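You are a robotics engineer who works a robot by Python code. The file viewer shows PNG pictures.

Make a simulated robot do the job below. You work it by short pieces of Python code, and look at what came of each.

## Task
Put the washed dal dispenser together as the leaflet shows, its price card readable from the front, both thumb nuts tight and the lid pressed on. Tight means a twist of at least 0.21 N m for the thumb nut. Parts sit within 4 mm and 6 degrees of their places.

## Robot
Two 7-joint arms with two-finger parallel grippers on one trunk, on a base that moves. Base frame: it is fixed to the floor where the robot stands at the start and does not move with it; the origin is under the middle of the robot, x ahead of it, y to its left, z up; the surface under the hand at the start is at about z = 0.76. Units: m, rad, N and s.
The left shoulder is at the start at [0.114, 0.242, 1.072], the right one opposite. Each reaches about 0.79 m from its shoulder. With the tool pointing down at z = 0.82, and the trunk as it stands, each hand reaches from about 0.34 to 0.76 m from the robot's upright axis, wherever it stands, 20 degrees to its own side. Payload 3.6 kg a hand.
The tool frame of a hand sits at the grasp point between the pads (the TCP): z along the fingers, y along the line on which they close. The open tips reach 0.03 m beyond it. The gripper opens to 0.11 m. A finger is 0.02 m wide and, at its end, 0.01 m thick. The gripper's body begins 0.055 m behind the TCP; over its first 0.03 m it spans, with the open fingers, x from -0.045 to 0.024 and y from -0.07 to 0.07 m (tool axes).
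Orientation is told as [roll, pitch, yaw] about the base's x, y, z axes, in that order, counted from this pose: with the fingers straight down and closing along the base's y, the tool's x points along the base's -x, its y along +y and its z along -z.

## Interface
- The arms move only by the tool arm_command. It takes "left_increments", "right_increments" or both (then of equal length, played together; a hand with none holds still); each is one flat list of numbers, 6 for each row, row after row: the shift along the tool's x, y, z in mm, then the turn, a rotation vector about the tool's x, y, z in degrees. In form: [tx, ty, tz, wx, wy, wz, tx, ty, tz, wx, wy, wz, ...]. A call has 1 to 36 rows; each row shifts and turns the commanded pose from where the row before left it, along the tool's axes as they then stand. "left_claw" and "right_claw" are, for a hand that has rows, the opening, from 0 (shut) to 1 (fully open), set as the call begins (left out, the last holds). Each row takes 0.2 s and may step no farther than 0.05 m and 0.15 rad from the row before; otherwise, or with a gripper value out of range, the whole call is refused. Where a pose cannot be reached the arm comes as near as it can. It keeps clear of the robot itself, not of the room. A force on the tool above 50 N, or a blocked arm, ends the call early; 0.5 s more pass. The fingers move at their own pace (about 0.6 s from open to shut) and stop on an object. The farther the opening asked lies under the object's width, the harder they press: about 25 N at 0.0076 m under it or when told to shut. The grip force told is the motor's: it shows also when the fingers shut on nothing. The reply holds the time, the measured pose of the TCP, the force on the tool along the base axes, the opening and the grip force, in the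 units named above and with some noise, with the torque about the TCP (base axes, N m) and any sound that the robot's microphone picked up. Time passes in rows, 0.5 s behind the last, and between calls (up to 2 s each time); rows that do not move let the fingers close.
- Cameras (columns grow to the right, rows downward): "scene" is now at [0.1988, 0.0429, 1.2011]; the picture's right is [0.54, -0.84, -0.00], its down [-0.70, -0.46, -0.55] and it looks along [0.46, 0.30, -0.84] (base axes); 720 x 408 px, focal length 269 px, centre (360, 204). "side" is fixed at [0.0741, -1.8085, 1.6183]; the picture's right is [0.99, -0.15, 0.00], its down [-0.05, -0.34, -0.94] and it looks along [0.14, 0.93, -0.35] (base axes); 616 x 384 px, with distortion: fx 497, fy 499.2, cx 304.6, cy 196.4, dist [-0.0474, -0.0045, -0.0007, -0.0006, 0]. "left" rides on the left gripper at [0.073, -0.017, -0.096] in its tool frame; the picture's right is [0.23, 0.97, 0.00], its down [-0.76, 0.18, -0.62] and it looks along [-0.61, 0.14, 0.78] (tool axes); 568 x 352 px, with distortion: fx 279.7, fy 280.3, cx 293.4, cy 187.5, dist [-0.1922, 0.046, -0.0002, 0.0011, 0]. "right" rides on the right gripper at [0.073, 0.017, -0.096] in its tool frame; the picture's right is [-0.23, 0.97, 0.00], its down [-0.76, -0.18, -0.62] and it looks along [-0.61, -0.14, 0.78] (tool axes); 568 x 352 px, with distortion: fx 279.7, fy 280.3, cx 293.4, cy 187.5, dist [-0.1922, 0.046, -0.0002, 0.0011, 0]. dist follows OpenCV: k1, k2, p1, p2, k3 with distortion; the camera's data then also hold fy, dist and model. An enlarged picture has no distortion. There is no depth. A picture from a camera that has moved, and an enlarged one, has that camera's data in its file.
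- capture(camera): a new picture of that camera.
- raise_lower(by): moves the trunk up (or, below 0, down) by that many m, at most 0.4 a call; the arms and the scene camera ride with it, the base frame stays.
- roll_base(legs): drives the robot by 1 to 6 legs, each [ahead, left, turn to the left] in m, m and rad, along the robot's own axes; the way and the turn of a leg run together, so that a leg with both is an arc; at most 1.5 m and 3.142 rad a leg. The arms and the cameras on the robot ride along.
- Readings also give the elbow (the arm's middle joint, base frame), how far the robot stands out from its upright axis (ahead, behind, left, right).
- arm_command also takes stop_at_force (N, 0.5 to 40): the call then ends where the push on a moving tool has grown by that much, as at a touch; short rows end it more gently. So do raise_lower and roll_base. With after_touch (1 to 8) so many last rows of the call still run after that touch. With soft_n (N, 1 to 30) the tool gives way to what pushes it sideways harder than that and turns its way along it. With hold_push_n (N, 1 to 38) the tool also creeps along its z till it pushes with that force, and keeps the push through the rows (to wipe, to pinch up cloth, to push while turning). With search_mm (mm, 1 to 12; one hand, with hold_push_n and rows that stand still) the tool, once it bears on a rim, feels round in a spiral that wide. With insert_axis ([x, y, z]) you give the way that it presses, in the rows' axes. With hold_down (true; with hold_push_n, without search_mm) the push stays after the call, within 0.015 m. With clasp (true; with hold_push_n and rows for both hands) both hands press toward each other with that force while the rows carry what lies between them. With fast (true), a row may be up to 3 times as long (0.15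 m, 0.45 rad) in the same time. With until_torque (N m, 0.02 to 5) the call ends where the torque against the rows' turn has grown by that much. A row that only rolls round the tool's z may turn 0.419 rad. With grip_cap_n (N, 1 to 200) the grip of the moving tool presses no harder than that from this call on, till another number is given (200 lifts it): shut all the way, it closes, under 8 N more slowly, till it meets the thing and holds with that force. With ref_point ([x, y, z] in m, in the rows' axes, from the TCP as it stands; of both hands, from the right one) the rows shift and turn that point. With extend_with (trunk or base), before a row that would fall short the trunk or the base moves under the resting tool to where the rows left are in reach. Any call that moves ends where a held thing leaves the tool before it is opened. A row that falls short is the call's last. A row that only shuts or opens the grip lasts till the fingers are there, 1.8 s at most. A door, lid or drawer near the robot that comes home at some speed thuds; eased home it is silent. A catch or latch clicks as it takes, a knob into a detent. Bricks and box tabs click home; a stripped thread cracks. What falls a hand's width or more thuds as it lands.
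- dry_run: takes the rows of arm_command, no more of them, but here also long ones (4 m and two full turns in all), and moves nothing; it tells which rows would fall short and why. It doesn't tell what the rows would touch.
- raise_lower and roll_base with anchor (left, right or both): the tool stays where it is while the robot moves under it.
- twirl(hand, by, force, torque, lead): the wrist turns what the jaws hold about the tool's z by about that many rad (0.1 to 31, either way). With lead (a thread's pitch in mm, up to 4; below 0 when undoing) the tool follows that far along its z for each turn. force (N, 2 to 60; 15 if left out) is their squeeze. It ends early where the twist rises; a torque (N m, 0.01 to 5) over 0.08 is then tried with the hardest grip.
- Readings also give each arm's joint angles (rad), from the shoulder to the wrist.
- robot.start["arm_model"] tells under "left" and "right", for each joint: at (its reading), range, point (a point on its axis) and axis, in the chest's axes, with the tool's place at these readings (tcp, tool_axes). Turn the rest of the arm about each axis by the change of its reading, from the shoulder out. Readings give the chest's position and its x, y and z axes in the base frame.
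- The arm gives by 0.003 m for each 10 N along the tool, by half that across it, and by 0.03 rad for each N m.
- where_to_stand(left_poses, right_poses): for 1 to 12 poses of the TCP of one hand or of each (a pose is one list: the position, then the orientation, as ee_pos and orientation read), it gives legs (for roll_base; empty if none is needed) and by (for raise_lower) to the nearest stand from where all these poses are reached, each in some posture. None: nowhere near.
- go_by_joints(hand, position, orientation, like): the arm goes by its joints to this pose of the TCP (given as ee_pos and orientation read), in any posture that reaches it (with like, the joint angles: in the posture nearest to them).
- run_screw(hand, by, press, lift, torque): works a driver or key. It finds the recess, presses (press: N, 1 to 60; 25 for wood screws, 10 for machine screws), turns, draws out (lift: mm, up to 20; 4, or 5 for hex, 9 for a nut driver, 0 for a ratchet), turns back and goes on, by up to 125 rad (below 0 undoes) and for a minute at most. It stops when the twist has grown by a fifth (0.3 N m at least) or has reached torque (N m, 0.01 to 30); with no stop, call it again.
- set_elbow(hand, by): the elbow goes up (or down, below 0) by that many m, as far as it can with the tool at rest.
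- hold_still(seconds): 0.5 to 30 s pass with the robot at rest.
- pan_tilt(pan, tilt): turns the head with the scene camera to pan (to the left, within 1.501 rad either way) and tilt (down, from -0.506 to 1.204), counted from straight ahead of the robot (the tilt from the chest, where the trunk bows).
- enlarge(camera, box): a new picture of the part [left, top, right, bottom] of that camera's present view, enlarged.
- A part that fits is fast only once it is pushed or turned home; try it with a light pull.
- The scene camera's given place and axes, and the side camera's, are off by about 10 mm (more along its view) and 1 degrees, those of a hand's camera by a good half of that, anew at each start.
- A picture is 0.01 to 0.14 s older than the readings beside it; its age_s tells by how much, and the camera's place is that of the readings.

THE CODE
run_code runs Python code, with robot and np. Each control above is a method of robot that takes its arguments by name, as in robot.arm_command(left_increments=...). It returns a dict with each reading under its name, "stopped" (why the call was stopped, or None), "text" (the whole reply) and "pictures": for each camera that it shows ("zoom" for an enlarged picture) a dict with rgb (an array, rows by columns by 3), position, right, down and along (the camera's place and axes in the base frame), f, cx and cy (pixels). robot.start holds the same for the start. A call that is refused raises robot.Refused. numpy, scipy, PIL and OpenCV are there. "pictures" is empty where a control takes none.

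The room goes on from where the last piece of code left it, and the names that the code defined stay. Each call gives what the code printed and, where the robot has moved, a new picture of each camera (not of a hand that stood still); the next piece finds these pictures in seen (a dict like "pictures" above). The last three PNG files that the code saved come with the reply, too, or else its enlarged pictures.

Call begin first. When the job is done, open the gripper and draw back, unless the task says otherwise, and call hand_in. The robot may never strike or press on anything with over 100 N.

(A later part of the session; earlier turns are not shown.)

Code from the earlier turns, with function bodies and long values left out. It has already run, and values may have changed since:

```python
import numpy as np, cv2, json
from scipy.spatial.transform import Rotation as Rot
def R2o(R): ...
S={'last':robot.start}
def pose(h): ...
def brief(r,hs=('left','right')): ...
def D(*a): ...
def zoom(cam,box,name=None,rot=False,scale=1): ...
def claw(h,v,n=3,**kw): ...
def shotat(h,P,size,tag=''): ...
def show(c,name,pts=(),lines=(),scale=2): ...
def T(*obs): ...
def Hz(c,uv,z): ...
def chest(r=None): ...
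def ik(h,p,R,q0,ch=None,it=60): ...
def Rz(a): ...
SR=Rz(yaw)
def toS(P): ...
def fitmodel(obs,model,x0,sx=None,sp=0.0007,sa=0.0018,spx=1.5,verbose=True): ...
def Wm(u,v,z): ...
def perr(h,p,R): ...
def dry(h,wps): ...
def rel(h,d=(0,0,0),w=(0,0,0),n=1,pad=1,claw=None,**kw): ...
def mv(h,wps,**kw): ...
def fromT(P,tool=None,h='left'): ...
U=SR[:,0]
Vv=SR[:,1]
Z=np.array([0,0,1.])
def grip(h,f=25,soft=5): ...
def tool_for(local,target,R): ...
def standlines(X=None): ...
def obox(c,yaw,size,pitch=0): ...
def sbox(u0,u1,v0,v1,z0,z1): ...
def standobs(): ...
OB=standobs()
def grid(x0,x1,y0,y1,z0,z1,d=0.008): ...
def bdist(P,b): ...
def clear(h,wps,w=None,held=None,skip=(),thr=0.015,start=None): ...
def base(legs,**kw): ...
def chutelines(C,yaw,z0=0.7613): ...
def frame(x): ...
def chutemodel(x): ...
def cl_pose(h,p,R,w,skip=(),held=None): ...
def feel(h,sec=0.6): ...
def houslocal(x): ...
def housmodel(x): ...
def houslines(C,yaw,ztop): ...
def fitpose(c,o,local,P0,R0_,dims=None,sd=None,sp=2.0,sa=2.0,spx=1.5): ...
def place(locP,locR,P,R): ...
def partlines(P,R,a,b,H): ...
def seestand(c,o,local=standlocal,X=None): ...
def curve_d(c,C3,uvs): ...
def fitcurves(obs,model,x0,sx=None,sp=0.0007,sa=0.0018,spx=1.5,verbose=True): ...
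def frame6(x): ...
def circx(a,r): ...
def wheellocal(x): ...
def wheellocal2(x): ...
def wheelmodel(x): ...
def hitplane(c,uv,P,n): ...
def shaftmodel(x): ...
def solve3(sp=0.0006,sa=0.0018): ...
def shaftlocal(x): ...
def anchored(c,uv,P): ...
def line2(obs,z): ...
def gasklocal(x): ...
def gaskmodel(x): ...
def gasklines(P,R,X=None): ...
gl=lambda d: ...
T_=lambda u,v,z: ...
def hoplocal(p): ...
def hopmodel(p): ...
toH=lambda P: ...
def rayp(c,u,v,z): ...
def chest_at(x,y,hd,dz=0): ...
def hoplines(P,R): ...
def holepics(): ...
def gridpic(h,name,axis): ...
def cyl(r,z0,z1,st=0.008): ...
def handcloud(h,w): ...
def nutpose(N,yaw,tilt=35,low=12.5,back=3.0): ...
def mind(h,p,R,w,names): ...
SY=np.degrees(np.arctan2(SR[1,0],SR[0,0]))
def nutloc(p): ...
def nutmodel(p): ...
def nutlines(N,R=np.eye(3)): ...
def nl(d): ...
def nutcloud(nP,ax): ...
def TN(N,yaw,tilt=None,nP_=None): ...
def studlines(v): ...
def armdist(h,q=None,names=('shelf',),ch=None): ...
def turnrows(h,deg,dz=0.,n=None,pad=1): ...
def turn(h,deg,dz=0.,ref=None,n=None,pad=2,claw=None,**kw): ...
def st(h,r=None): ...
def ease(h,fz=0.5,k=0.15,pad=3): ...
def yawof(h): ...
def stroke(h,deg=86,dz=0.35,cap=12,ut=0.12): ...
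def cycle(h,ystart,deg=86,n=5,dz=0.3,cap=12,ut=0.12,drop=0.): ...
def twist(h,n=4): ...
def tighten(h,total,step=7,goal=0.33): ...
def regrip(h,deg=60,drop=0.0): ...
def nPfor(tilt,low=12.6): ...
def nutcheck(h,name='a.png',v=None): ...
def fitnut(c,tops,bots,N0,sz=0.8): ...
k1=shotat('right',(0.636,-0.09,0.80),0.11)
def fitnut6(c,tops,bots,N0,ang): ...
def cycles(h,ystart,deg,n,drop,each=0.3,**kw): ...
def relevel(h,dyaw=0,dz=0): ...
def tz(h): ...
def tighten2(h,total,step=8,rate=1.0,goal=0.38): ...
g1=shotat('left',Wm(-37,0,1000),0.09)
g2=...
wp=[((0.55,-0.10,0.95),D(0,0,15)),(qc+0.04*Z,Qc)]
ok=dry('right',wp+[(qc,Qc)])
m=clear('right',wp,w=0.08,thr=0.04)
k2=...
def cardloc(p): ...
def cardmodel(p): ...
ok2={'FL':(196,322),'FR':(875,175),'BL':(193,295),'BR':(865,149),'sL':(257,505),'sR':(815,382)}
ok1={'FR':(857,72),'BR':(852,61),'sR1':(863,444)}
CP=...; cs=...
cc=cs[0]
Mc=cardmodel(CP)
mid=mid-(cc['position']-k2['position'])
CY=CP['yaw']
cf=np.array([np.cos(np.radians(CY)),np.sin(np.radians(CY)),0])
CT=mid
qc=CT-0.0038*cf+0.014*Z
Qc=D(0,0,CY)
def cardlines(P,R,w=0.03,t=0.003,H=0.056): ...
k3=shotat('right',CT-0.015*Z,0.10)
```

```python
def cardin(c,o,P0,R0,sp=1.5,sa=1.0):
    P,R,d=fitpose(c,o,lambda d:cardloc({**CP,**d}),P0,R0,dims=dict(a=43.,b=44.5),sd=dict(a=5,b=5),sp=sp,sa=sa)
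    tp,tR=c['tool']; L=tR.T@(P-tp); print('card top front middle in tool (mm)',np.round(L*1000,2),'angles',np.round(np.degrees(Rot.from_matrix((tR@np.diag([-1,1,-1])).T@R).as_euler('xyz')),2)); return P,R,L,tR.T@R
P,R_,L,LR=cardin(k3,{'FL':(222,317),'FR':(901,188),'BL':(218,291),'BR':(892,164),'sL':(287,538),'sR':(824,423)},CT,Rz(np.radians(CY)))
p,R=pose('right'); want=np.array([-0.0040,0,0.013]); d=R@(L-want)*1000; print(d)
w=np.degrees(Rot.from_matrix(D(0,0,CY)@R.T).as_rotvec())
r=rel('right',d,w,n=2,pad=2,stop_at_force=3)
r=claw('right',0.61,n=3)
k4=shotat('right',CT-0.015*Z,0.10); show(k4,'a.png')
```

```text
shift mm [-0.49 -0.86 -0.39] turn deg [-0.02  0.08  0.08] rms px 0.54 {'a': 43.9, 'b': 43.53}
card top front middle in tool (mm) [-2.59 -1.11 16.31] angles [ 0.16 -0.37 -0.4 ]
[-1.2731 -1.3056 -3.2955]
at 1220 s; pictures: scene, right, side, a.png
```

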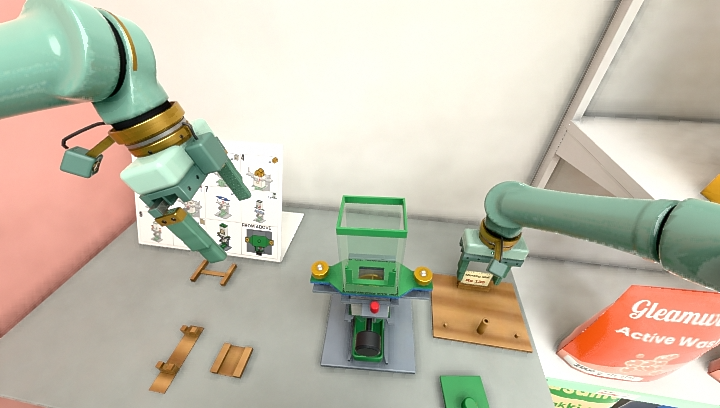

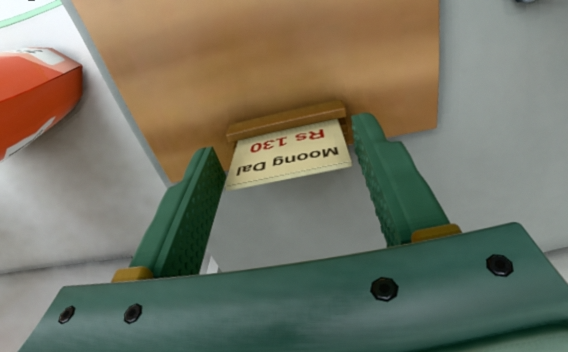

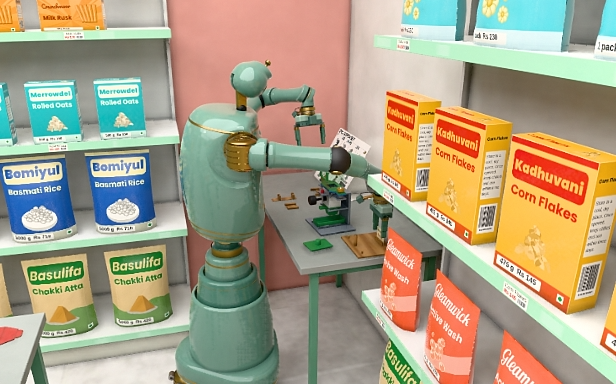

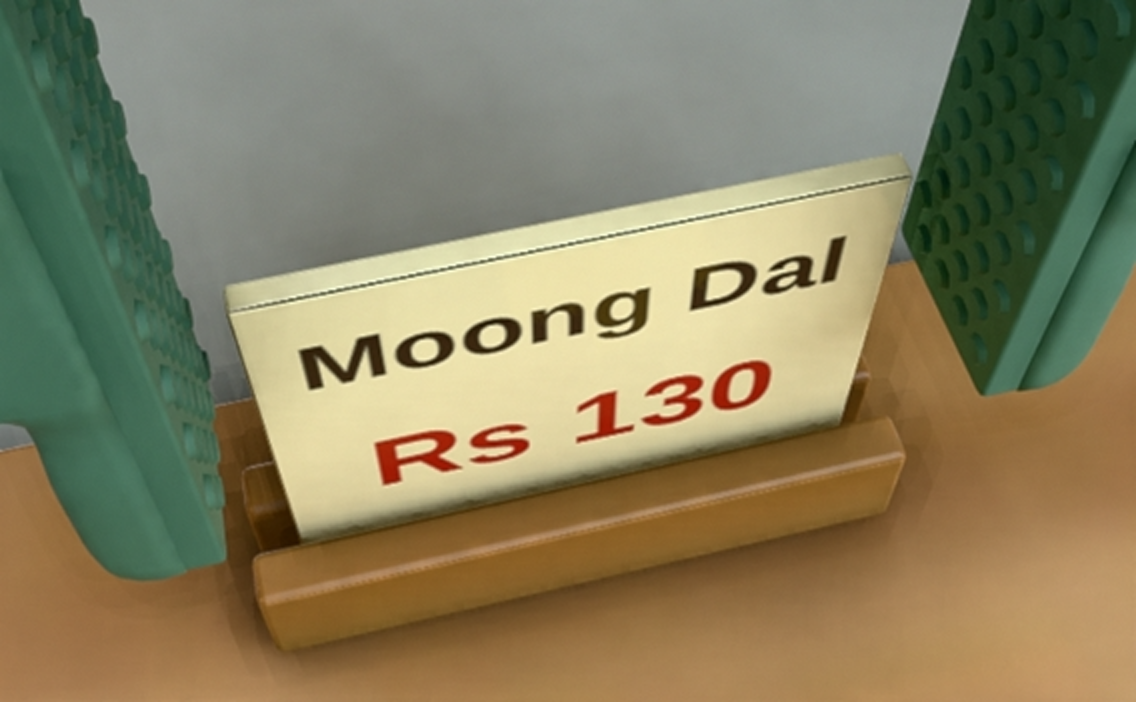

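```python
P,R_,L,LR=cardin(k4,{'FL':(229,312),'FR':(912,177),'BL':(225,285),'BR':(903,153),'sL':(300,541),'sR':(841,423)},CT,Rz(np.radians(CY)))
tp,tR=k4['tool']; wv=S['last']['right_grip_width']; print(wv)
for uv in((987,396),(903,238),(226,562)):
    print(np.round(tR.T@(hitplane(k4,uv,tp+tR@np.array([0,0,0.03]),tR[:,2])-tp)*1000,1))
```

```text
shift mm [-0.31 -1.84  0.01] turn deg [0.16 0.22 0.02] rms px 0.75 {'a': 43.28, 'b': 43.44}
card top front middle in tool (mm) [-4.28 -0.22 13.63] angles [-0.15  0.26  0.05]
0.0664
[  9.6 -34.9  30. ]
[ -8.8 -34.2  30. ]
[ 9.7 34.  30. ]
at 1220 s; pictures: none, as the robot has not moved
```

```python
r=grip('right',12,4)
r=rel('right',8*Z,n=4,pad=2,stop_at_force=4); brief(r,('right',))
k5=shotat('right',CT-0.007*Z,0.10); show(k5,'a.png')
if not r['stopped'] and r['right_grip_width']>0.055:
    r=rel('right',40*Z,n=8,pad=2,stop_at_force=4); brief(r,('right',))
    p,R=pose('right'); k6=shotat('right',p+R@np.array([-0.004,0,0.035]),0.11); show(k6,'b.png')
    zoom('side',[355,200,405,240],'c.png',scale=2)
```

```text
grip 0.0597 -> 0.0594 11.3 [0.3, 0.1, 0.1] [-0.01, 0.02, 0.02]
right pos [ 0.6313 -0.0911  0.8459] ori [ 0.4 -0.3  7.4] F [0.6, -0.7, -0.4] T [-0.01, -0.02, -0.01] w 0.0594 g 11.5
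   right joints allow a turn about the tool's z of: [2.269, -4.014] | stops so far: 1 t= 1224.4
right pos [ 0.6317 -0.0927  0.8848] ori [ 0.4 -0.3  7.4] F [0.0, 0.4, 0.0] T [-0.04, 0.03, 0.03] w 0.0594 g 11.8
   right joints allow a turn about the tool's z of: [2.094, -4.189] | stops so far: 1 t= 1226.6
at 1227 s; pictures: scene, right, side, a.png, b.png, c.png
```

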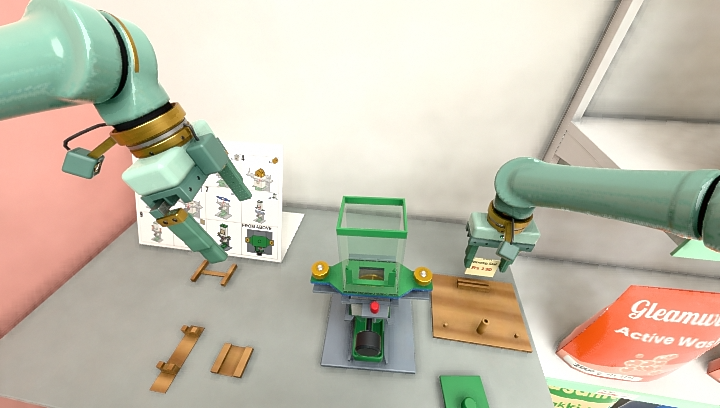

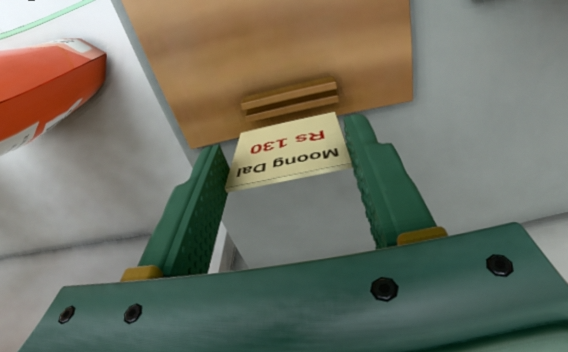

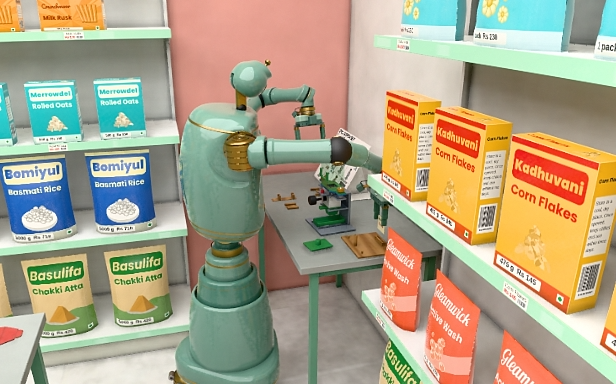

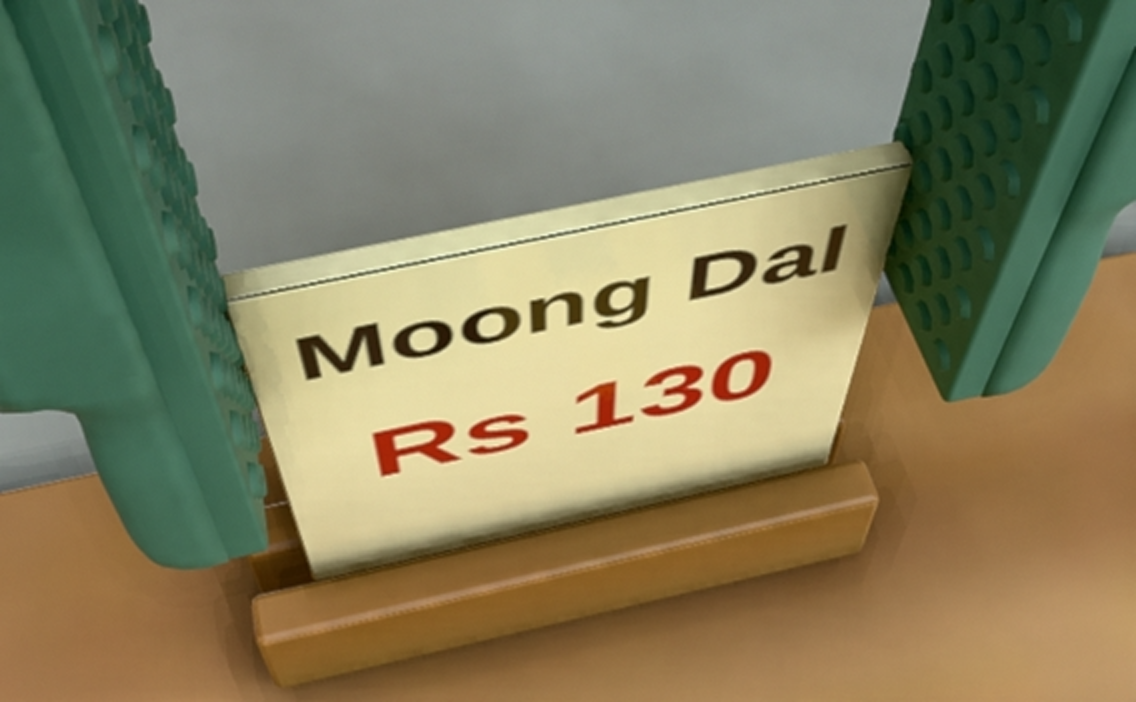

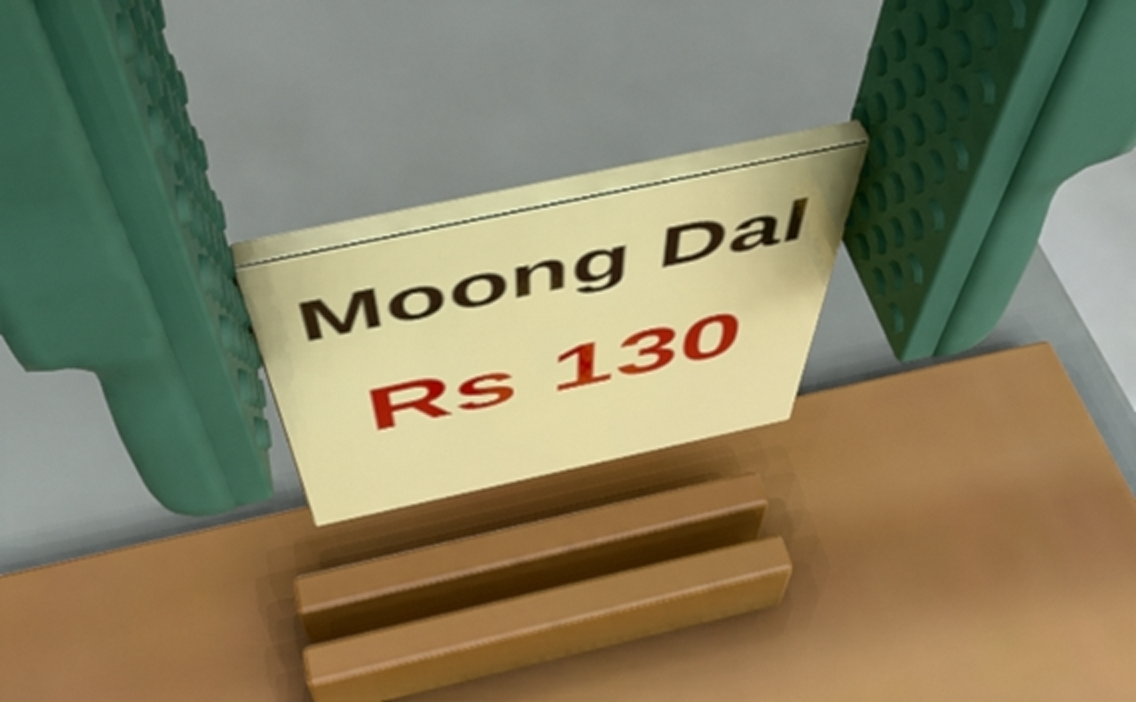

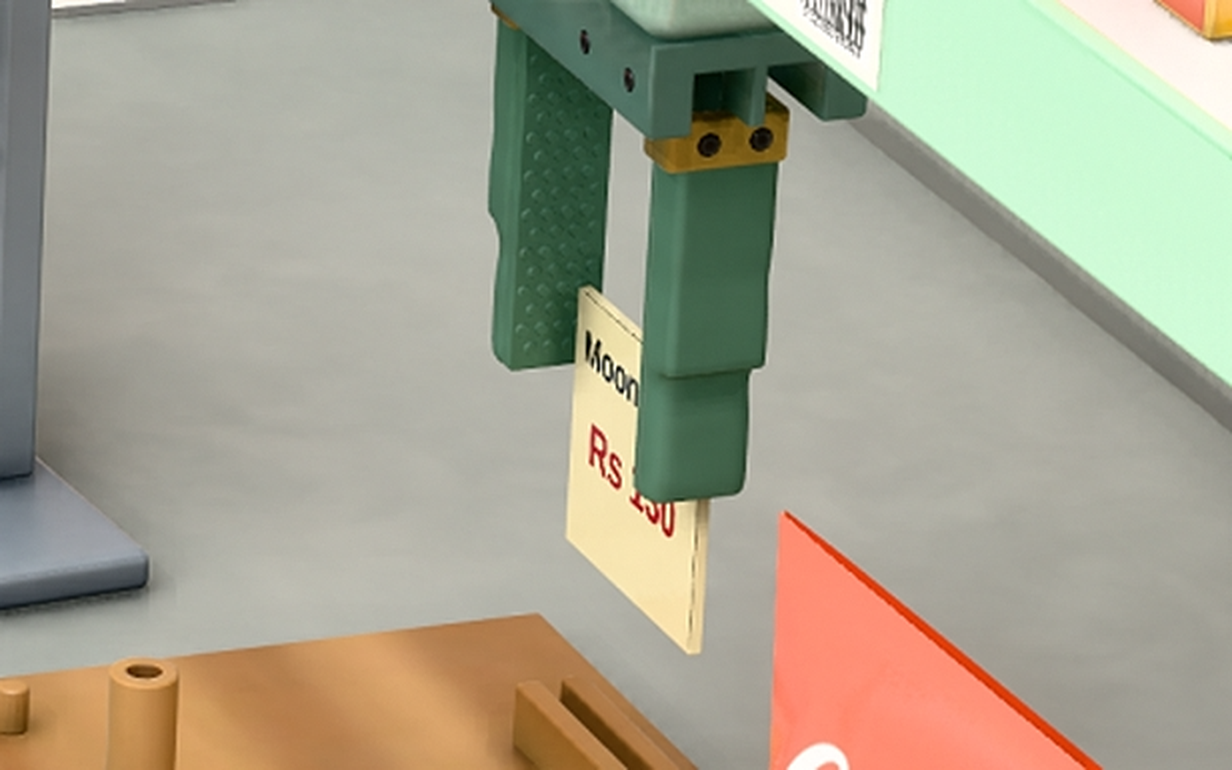

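```python
p,R=pose('right')
P,R_,d=fitpose(k6,{'FL':(235,268),'FR':(869,142),'BL':(233,243),'BR':(860,120),'sL':(316,527),'sR':(790,419)},lambda d:cardloc({**CP,'a':d['H'],'b':d['H']}),p+R@L,R@LR,dims=dict(H=56.),sd=dict(H=0.5),sp=0.7,sa=1.5)
tp,tR=k6['tool']; cR_=tR.T@R_; cTop=tR.T@(P-tp); CH=d['H']/1000
cB=cTop+cR_@np.array([0.0014,0,-CH])    # middle of the bottom edge, in the tool
print(cTop*1000,cB*1000,np.degrees(Rot.from_matrix(np.diag([-1,1,-1.])@cR_).as_euler('xyz')))
def TC(u,v,z,lean=5): return place(cB,cR_,Wm(u,v,z),SR@Rot.from_euler('y',-lean,degrees=True).as_matrix())
heldc=grid(0,.003,-.03,.03,-CH,0,.004)@cR_.T+cTop
OB.pop('card',None)
q,Q=TC(-36,0,1000); print(np.degrees(R2o(Q)),q)
for z in(1015,1000,990,981): print(z,mind('right',*TC(-35.8,0,z),0.06,['hopper','holder','nutRs']))
wp=[((0.55,-0.08,0.97),None),((0.42,-0.06,1.06),Q),TC(-75,-60,1025),TC(-60,0,1025)]
ok=dry('right',wp+[TC(-36,0,1020),TC(-36,0,985)]); m=clear('right',wp,held=heldc,thr=0.04)
cp,cR=chest(); print(ik('right',q,Q,S['last']['right_joint angles']))
```

```text
shift mm [ 0.65 -0.06  0.31] turn deg [-0.09 -0.14  0.1 ] rms px 0.75 {'H': 55.72}
[-4.9253 -0.3645 13.3183] [-6.2023 -0.6112 69.0385] [-0.2573  0.1271  0.1574]
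[ 0.2714 -5.1264 12.2277] [0.4349 0.1072 1.0682]
1015 ('fing-hopper', 1)
1000 ('fing-hopper', 1)
990 ('fing-hopper', 1)
981 ('fing-hopper', 1)
every row is in reach
close: {'held-slot': (31, 0, 0.0), 'held-holder': (20, 3, 1.0), 'held-hopper': (24, 3, 1.0), 'fing-hopper': (25, 3, 1.0)}
(array([ 2.357 , -0.0778, -1.9583,  1.6563,  2.5106, -1.335 ,  1.6525]), True)
at 1227 s; pictures: scene, side
```

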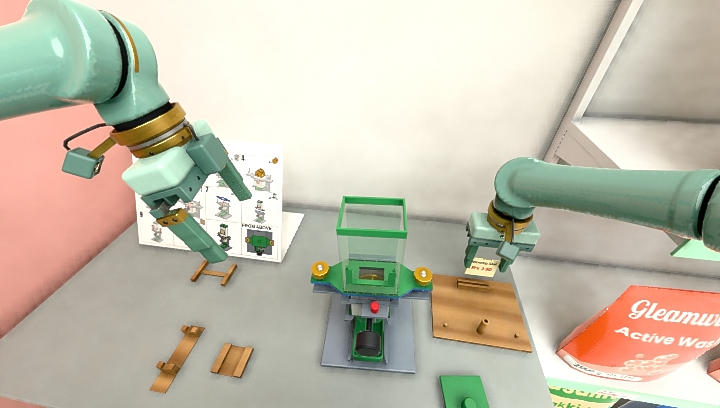

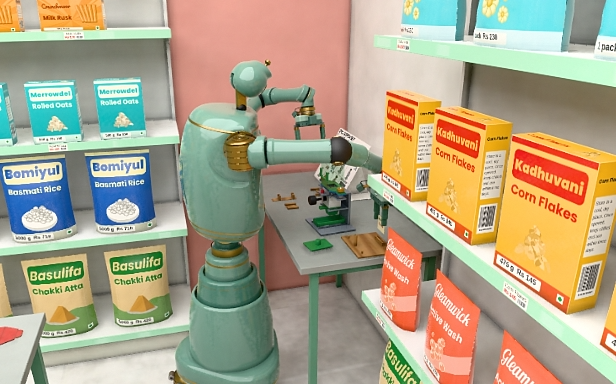

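```python
LEAN=6
q,Q=TC(-36,0,1000,LEAN)
wp=[((0.55,-0.08,0.97),None),((0.42,-0.06,1.06),Q),TC(-75,-60,1025,LEAN),TC(-55,0,1024,LEAN)]
r=mv('right',wp,step=0.025,fine=1); print(toS(fromT(cB,h='right'))*1000)
wp=[(Wm(-57,165,1075),D(0,-25,SY-90))]
print(dry('left',wp)); clear('left',wp,thr=0.05); r=mv('left',wp,fine=0)
def cardpics():
    a=shotat('left',Wm(-38,20,1022),0.11); show(a,'a.png')
    p,R=pose('right'); b=shotat('right',p+R@cB,0.11); show(b,'b.png'); return a,b
a1,b1=cardpics(); print(toS(a1['position'])*1000)
```

```text
right pos [0.4147 0.1037 1.0899] ori [ 0.2 -6.3 12. ] F [-0.4, -0.1, -0.3] T [0.01, -0.02, 0.02] w 0.0594 g 12.0
   right joints allow a turn about the tool's z of: [1.571, -5.76] | stops so far: 1 t= 1231.7
   err [-0.5  0.9 -2.1] [-0.01 -0.18 -0.26] q [2.442, -0.054, -1.929, 1.738, 2.539, -1.326, 1.7]
[ -55.1048    0.8331 1021.9578]
every row is in reach
True
close: {}
left pos [0.392  0.2645 1.0763] ori [ -0.1 -24.9 -77.5] F [-0.3, -0.1, 0.7] T [0.01, 0.0, 0.0] w 0.1098 g 0.1
   left joints allow a turn about the tool's z of: [3.142, -2.967] | stops so far: 1 t= 1232.6
   err [ 0.9 -1.7  1.3] [0.11 0.13 0.04] q [2.201, 1.372, -1.81, 2.379, 2.382, -1.492, 0.08]
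[ -72.3877  259.7833 1129.5657]
at 1233 s; pictures: scene, right, left, side, a.png, b.png
```

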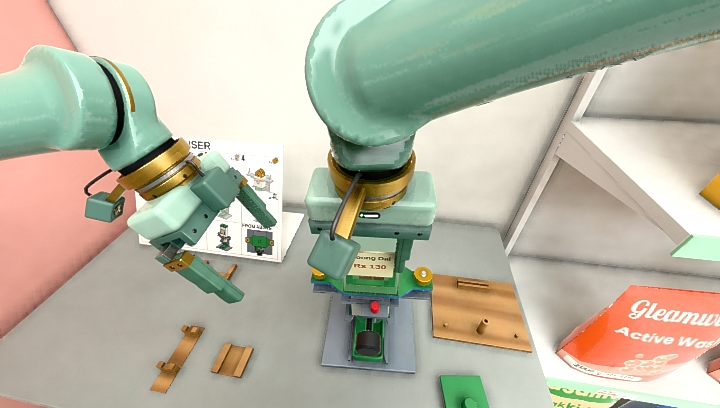

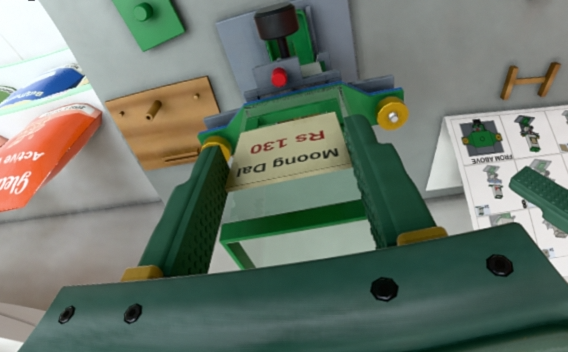

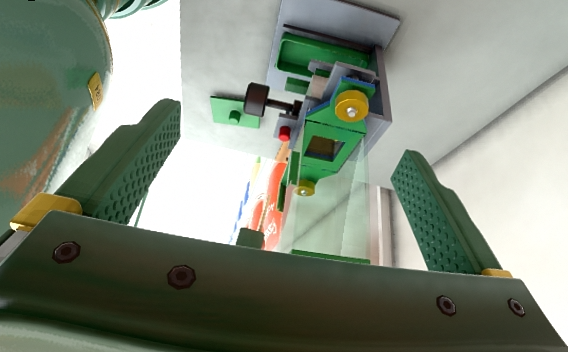

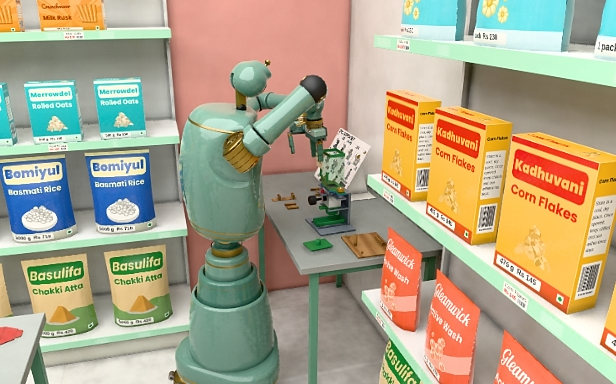

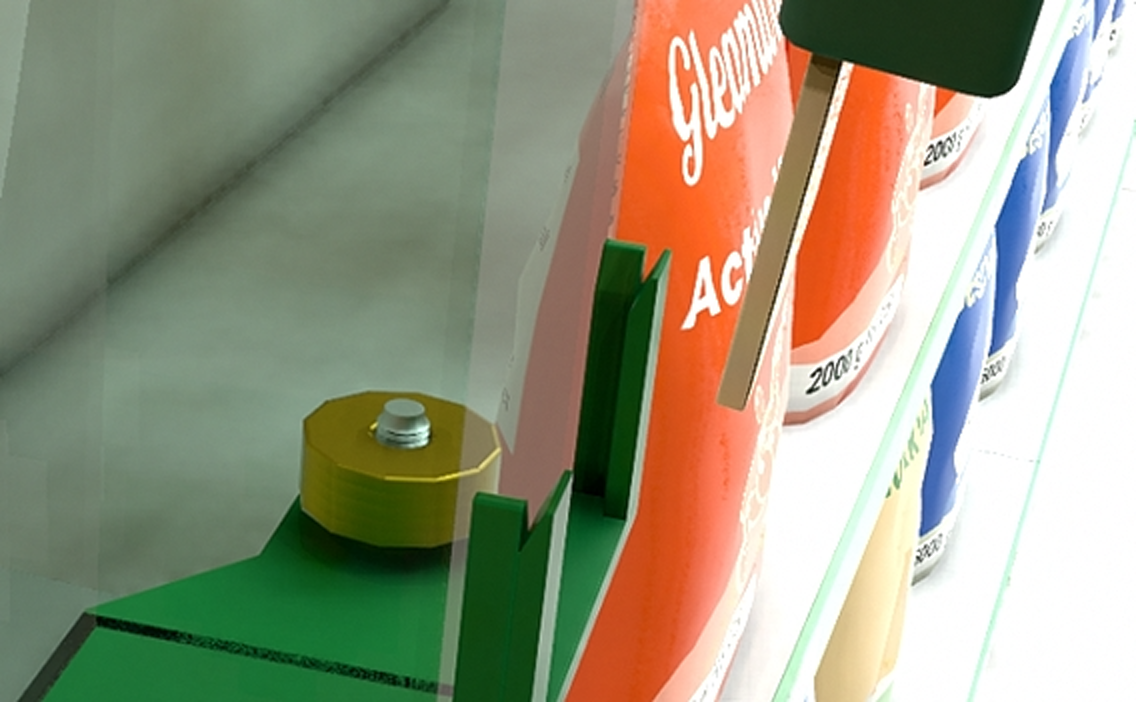

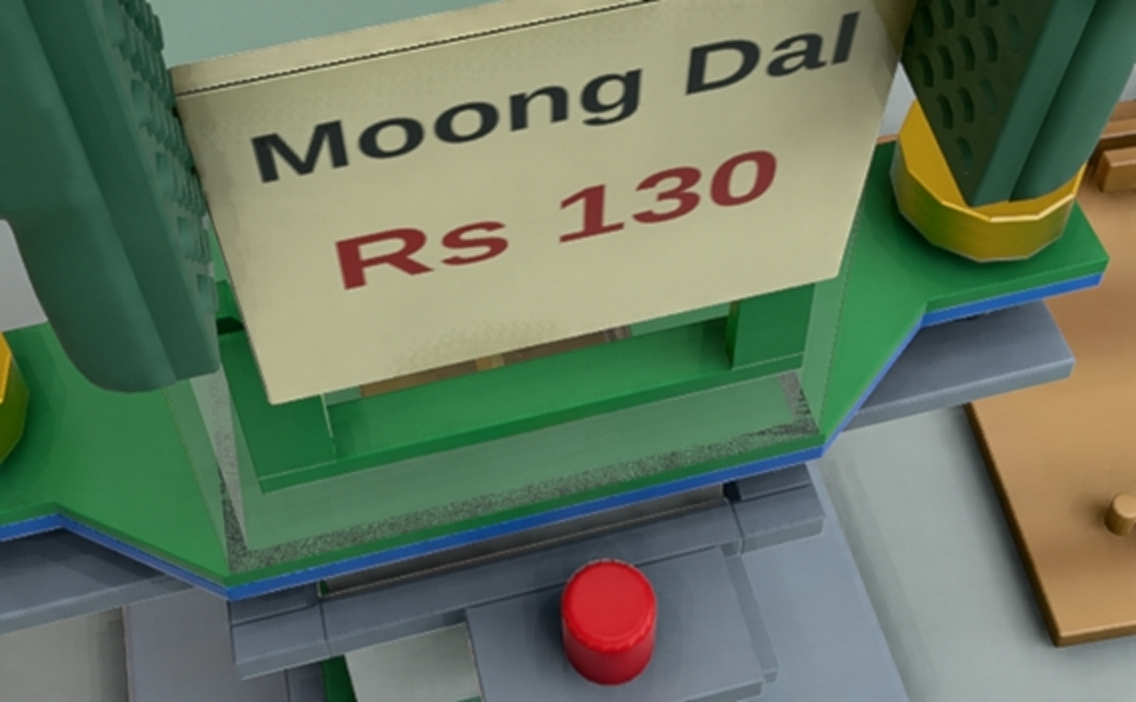

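```python
hv=lambda c,uv,v:toS(hitplane(c,uv,Wm(0,v,0),Vv))*1000
eB,eF=hv(a1,(473,498),35.3),hv(a1,(526,506),35.3); cb,cfr=hv(a1,(717,404),30.3),hv(a1,(744,410),30.3)
print(eB,eF,cb,cfr)
hu=lambda c,uv,u:toS(hitplane(c,uv,Wm(u,0,0),U))*1000
print(hu(b1,(262,493),-41.4),hu(b1,(800,368),-41.4),hu(b1,(273,405),-56.5),hu(b1,(838,276),-56.5))
d=(eB+eF)/2-(cb+cfr)/2; print(d)
w=np.degrees(Rot.from_matrix(Q@pose('right')[1].T).as_rotvec()); print(w)
r=rel('right',(d[0]-2.0)*U-0.8*Vv+(d[2]+5)*Z,(0,0,w[2]),n=8,pad=2,stop_at_force=2.5); print(toS(fromT(cB,h='right'))*1000,r['stopped'])
a1,b1=cardpics()
```

```text
[ -33.3554   35.3    1011.5218] [ -38.5931   35.3    1011.7217] [ -54.9723   30.3    1023.6251] [ -57.5937   30.3    1023.5038]
[-41.4     36.967  977.3353] [-41.4    -34.0221 976.7665] [ -56.5      31.0181 1022.3621] [ -56.5     -28.7331 1022.2558]
[ 20.3087   5.     -11.9427]
[-0.0369  0.1136  0.194 ]
[ -37.1363   -0.2105 1015.5578] None
at 1235 s; pictures: scene, right, side, a.png, b.png
```

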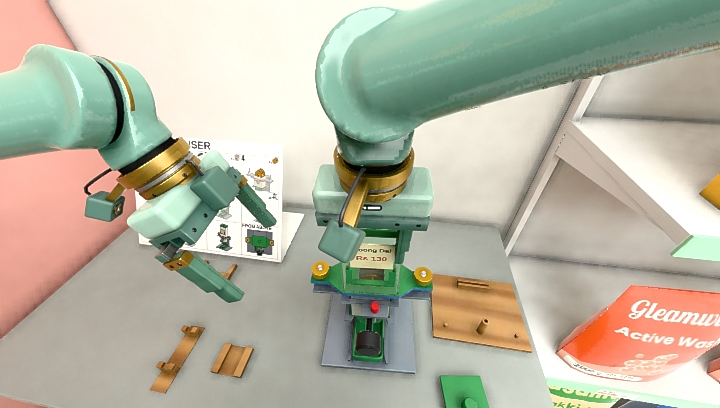

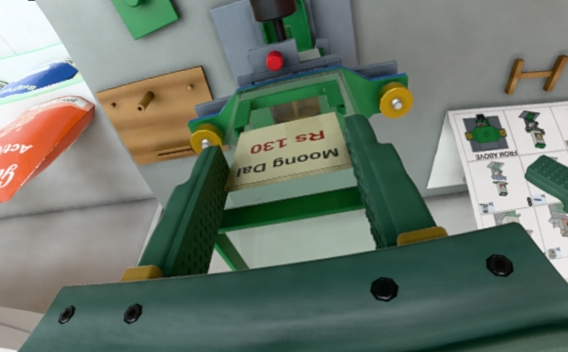

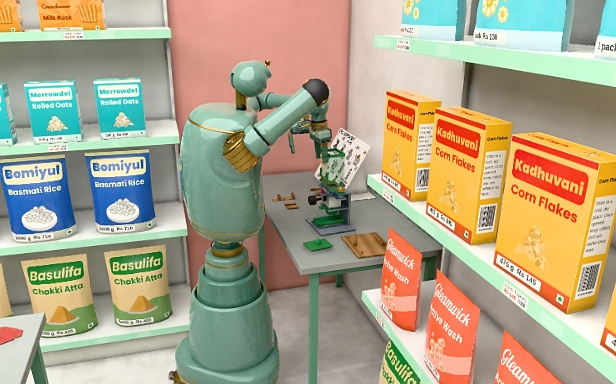

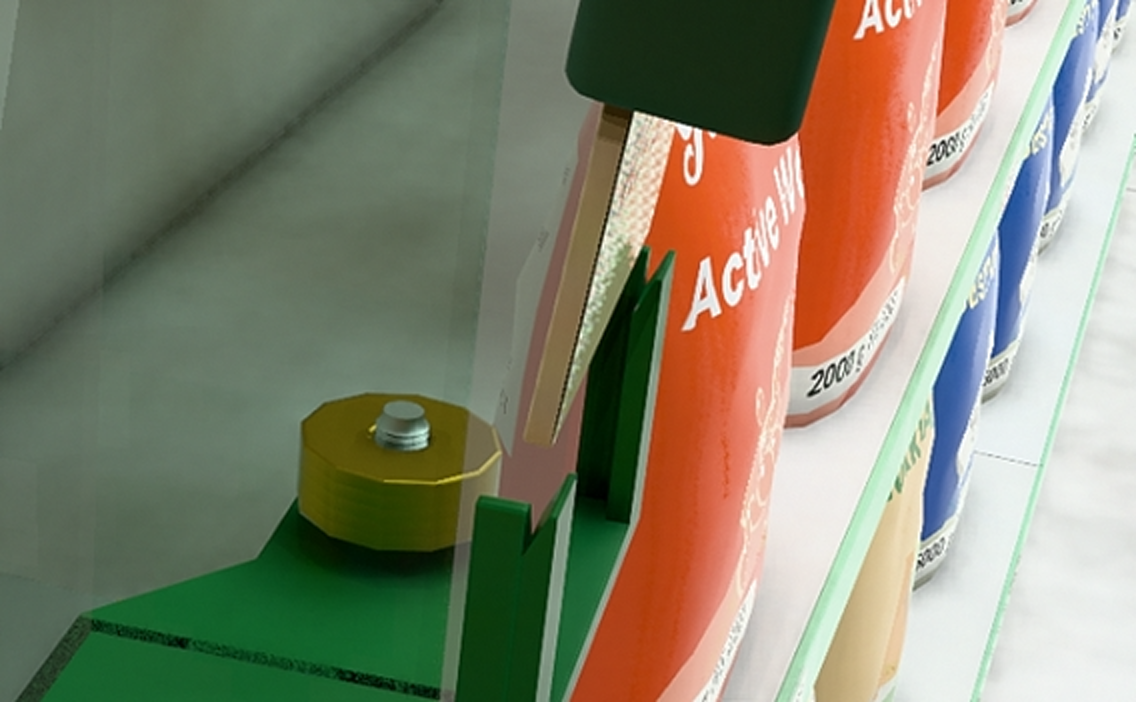

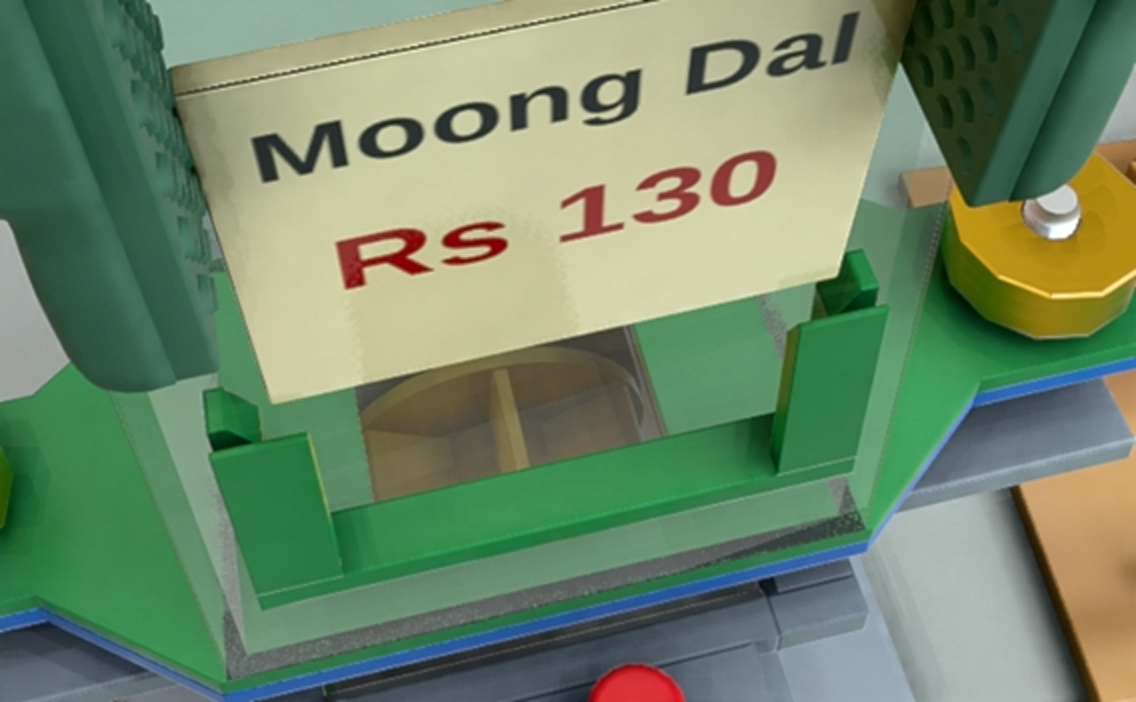

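```python
eB,eF=hv(a1,(477,502),35.3),hv(a1,(530,510),35.3); cb,cfr=hv(a1,(523,441),30),hv(a1,(552,445),30)
d=(eB+eF)/2-(cb+cfr)/2; print(eB,eF,cb,cfr,d)
lL,lR=hu(b1,(210,454),-41.4),hu(b1,(889,306),-41.4); uu=-41.4+(cfr[0]-eF[0])+2.9
cL,cR2=hu(b1,(273,405),uu),hu(b1,(838,276),uu); dv=((lL+lR)/2-(cL+cR2)/2)[1]; print(lL,lR,cL,cR2,dv)
r=rel('right',(d[0]+0.2)*U+dv*Vv-1*Z,n=2,pad=1,stop_at_force=2.5); print(r['stopped'])
r=rel('right',-13*Z,n=10,pad=2,stop_at_force=2.5); print(toS(fromT(cB,h='right'))*1000,r['stopped'],r['right_force'])
a1,b1=cardpics()
```

```text
[ -33.7559   35.3    1011.6897] [ -38.9227   35.3    1011.896 ] [ -36.6821   30.     1016.337 ] [ -39.5262   30.     1016.4779] [ 1.7648  5.3    -4.6146]
[ -41.4      36.5294 1013.4817] [ -41.4     -34.9788 1012.7359] [ -39.1035   29.5801 1016.0983] [ -39.1035  -29.7357 1016.9322] 0.8531146426086504
None
[ -36.3024    0.3231 1000.4578] None [0.1, 0.4, 0.1]
at 1238 s; pictures: scene, right, side, a.png, b.png
```

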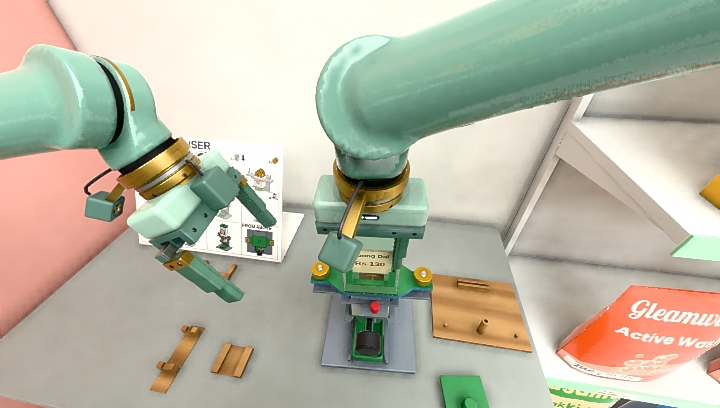

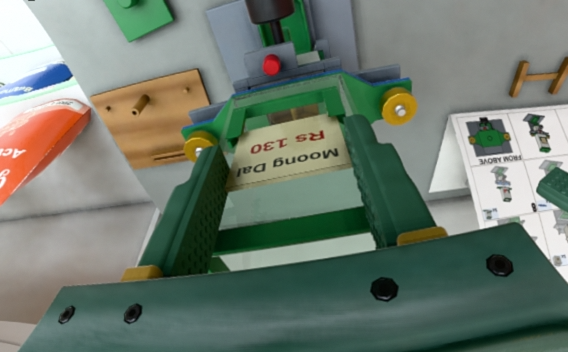

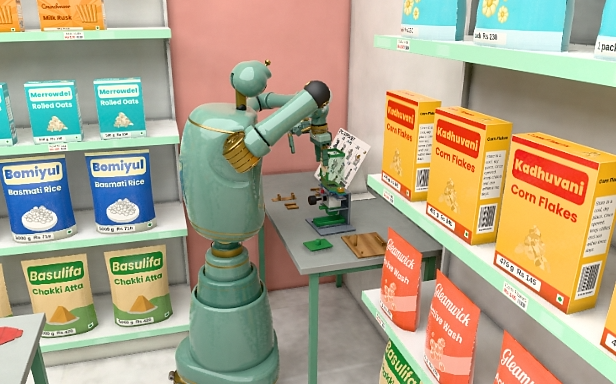

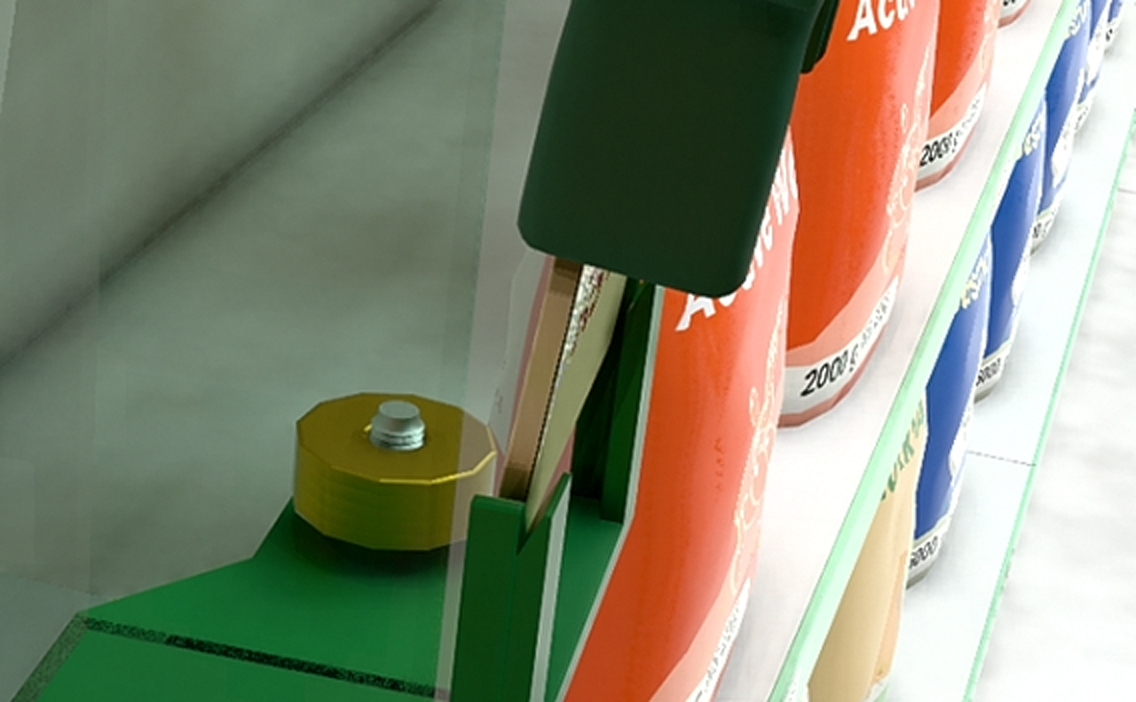

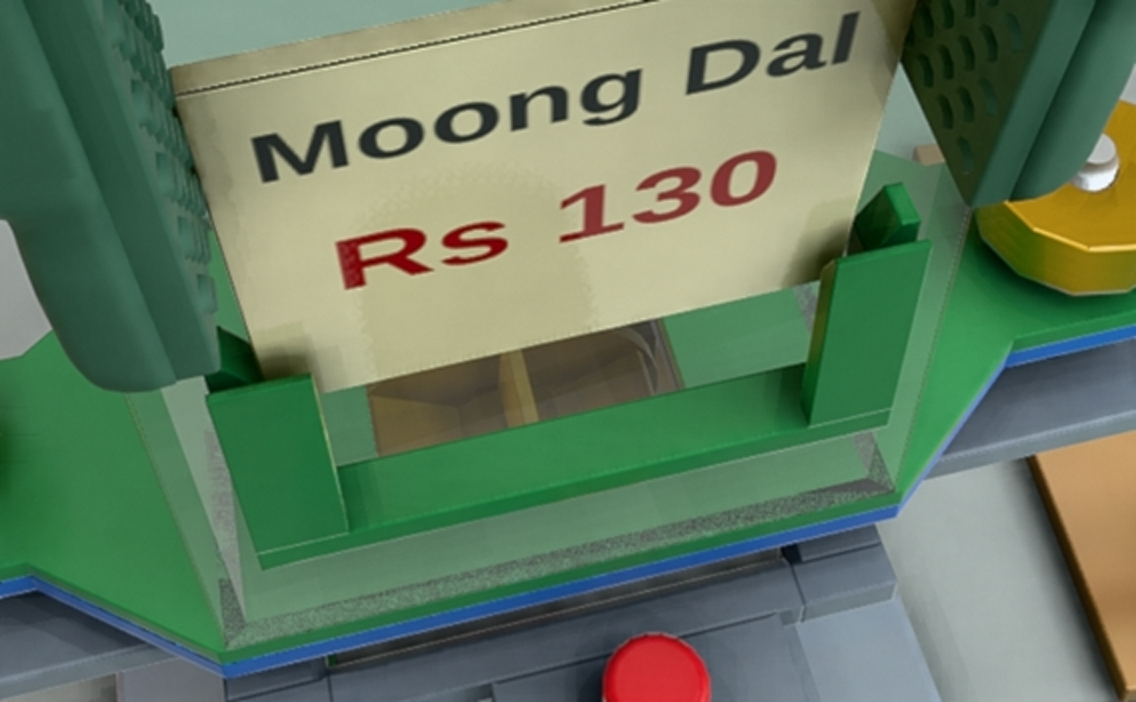

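```python
r=rel('right',0.8*U-17*Z,n=12,pad=2,stop_at_force=2.0); print(toS(fromT(cB,h='right'))*1000,r['stopped'],r['right_force'])
a1,b1=cardpics()
```

```text
[-33.821    1.2892 989.2169] stopped in row 11 (right hand): the force on the tool changed by as much as was asked; the commanded pose now lies on the row's line, as far along as the tool got [-1.2, 0.8, -0.2]
at 1241 s; pictures: scene, right, side, a.png, b.png
```

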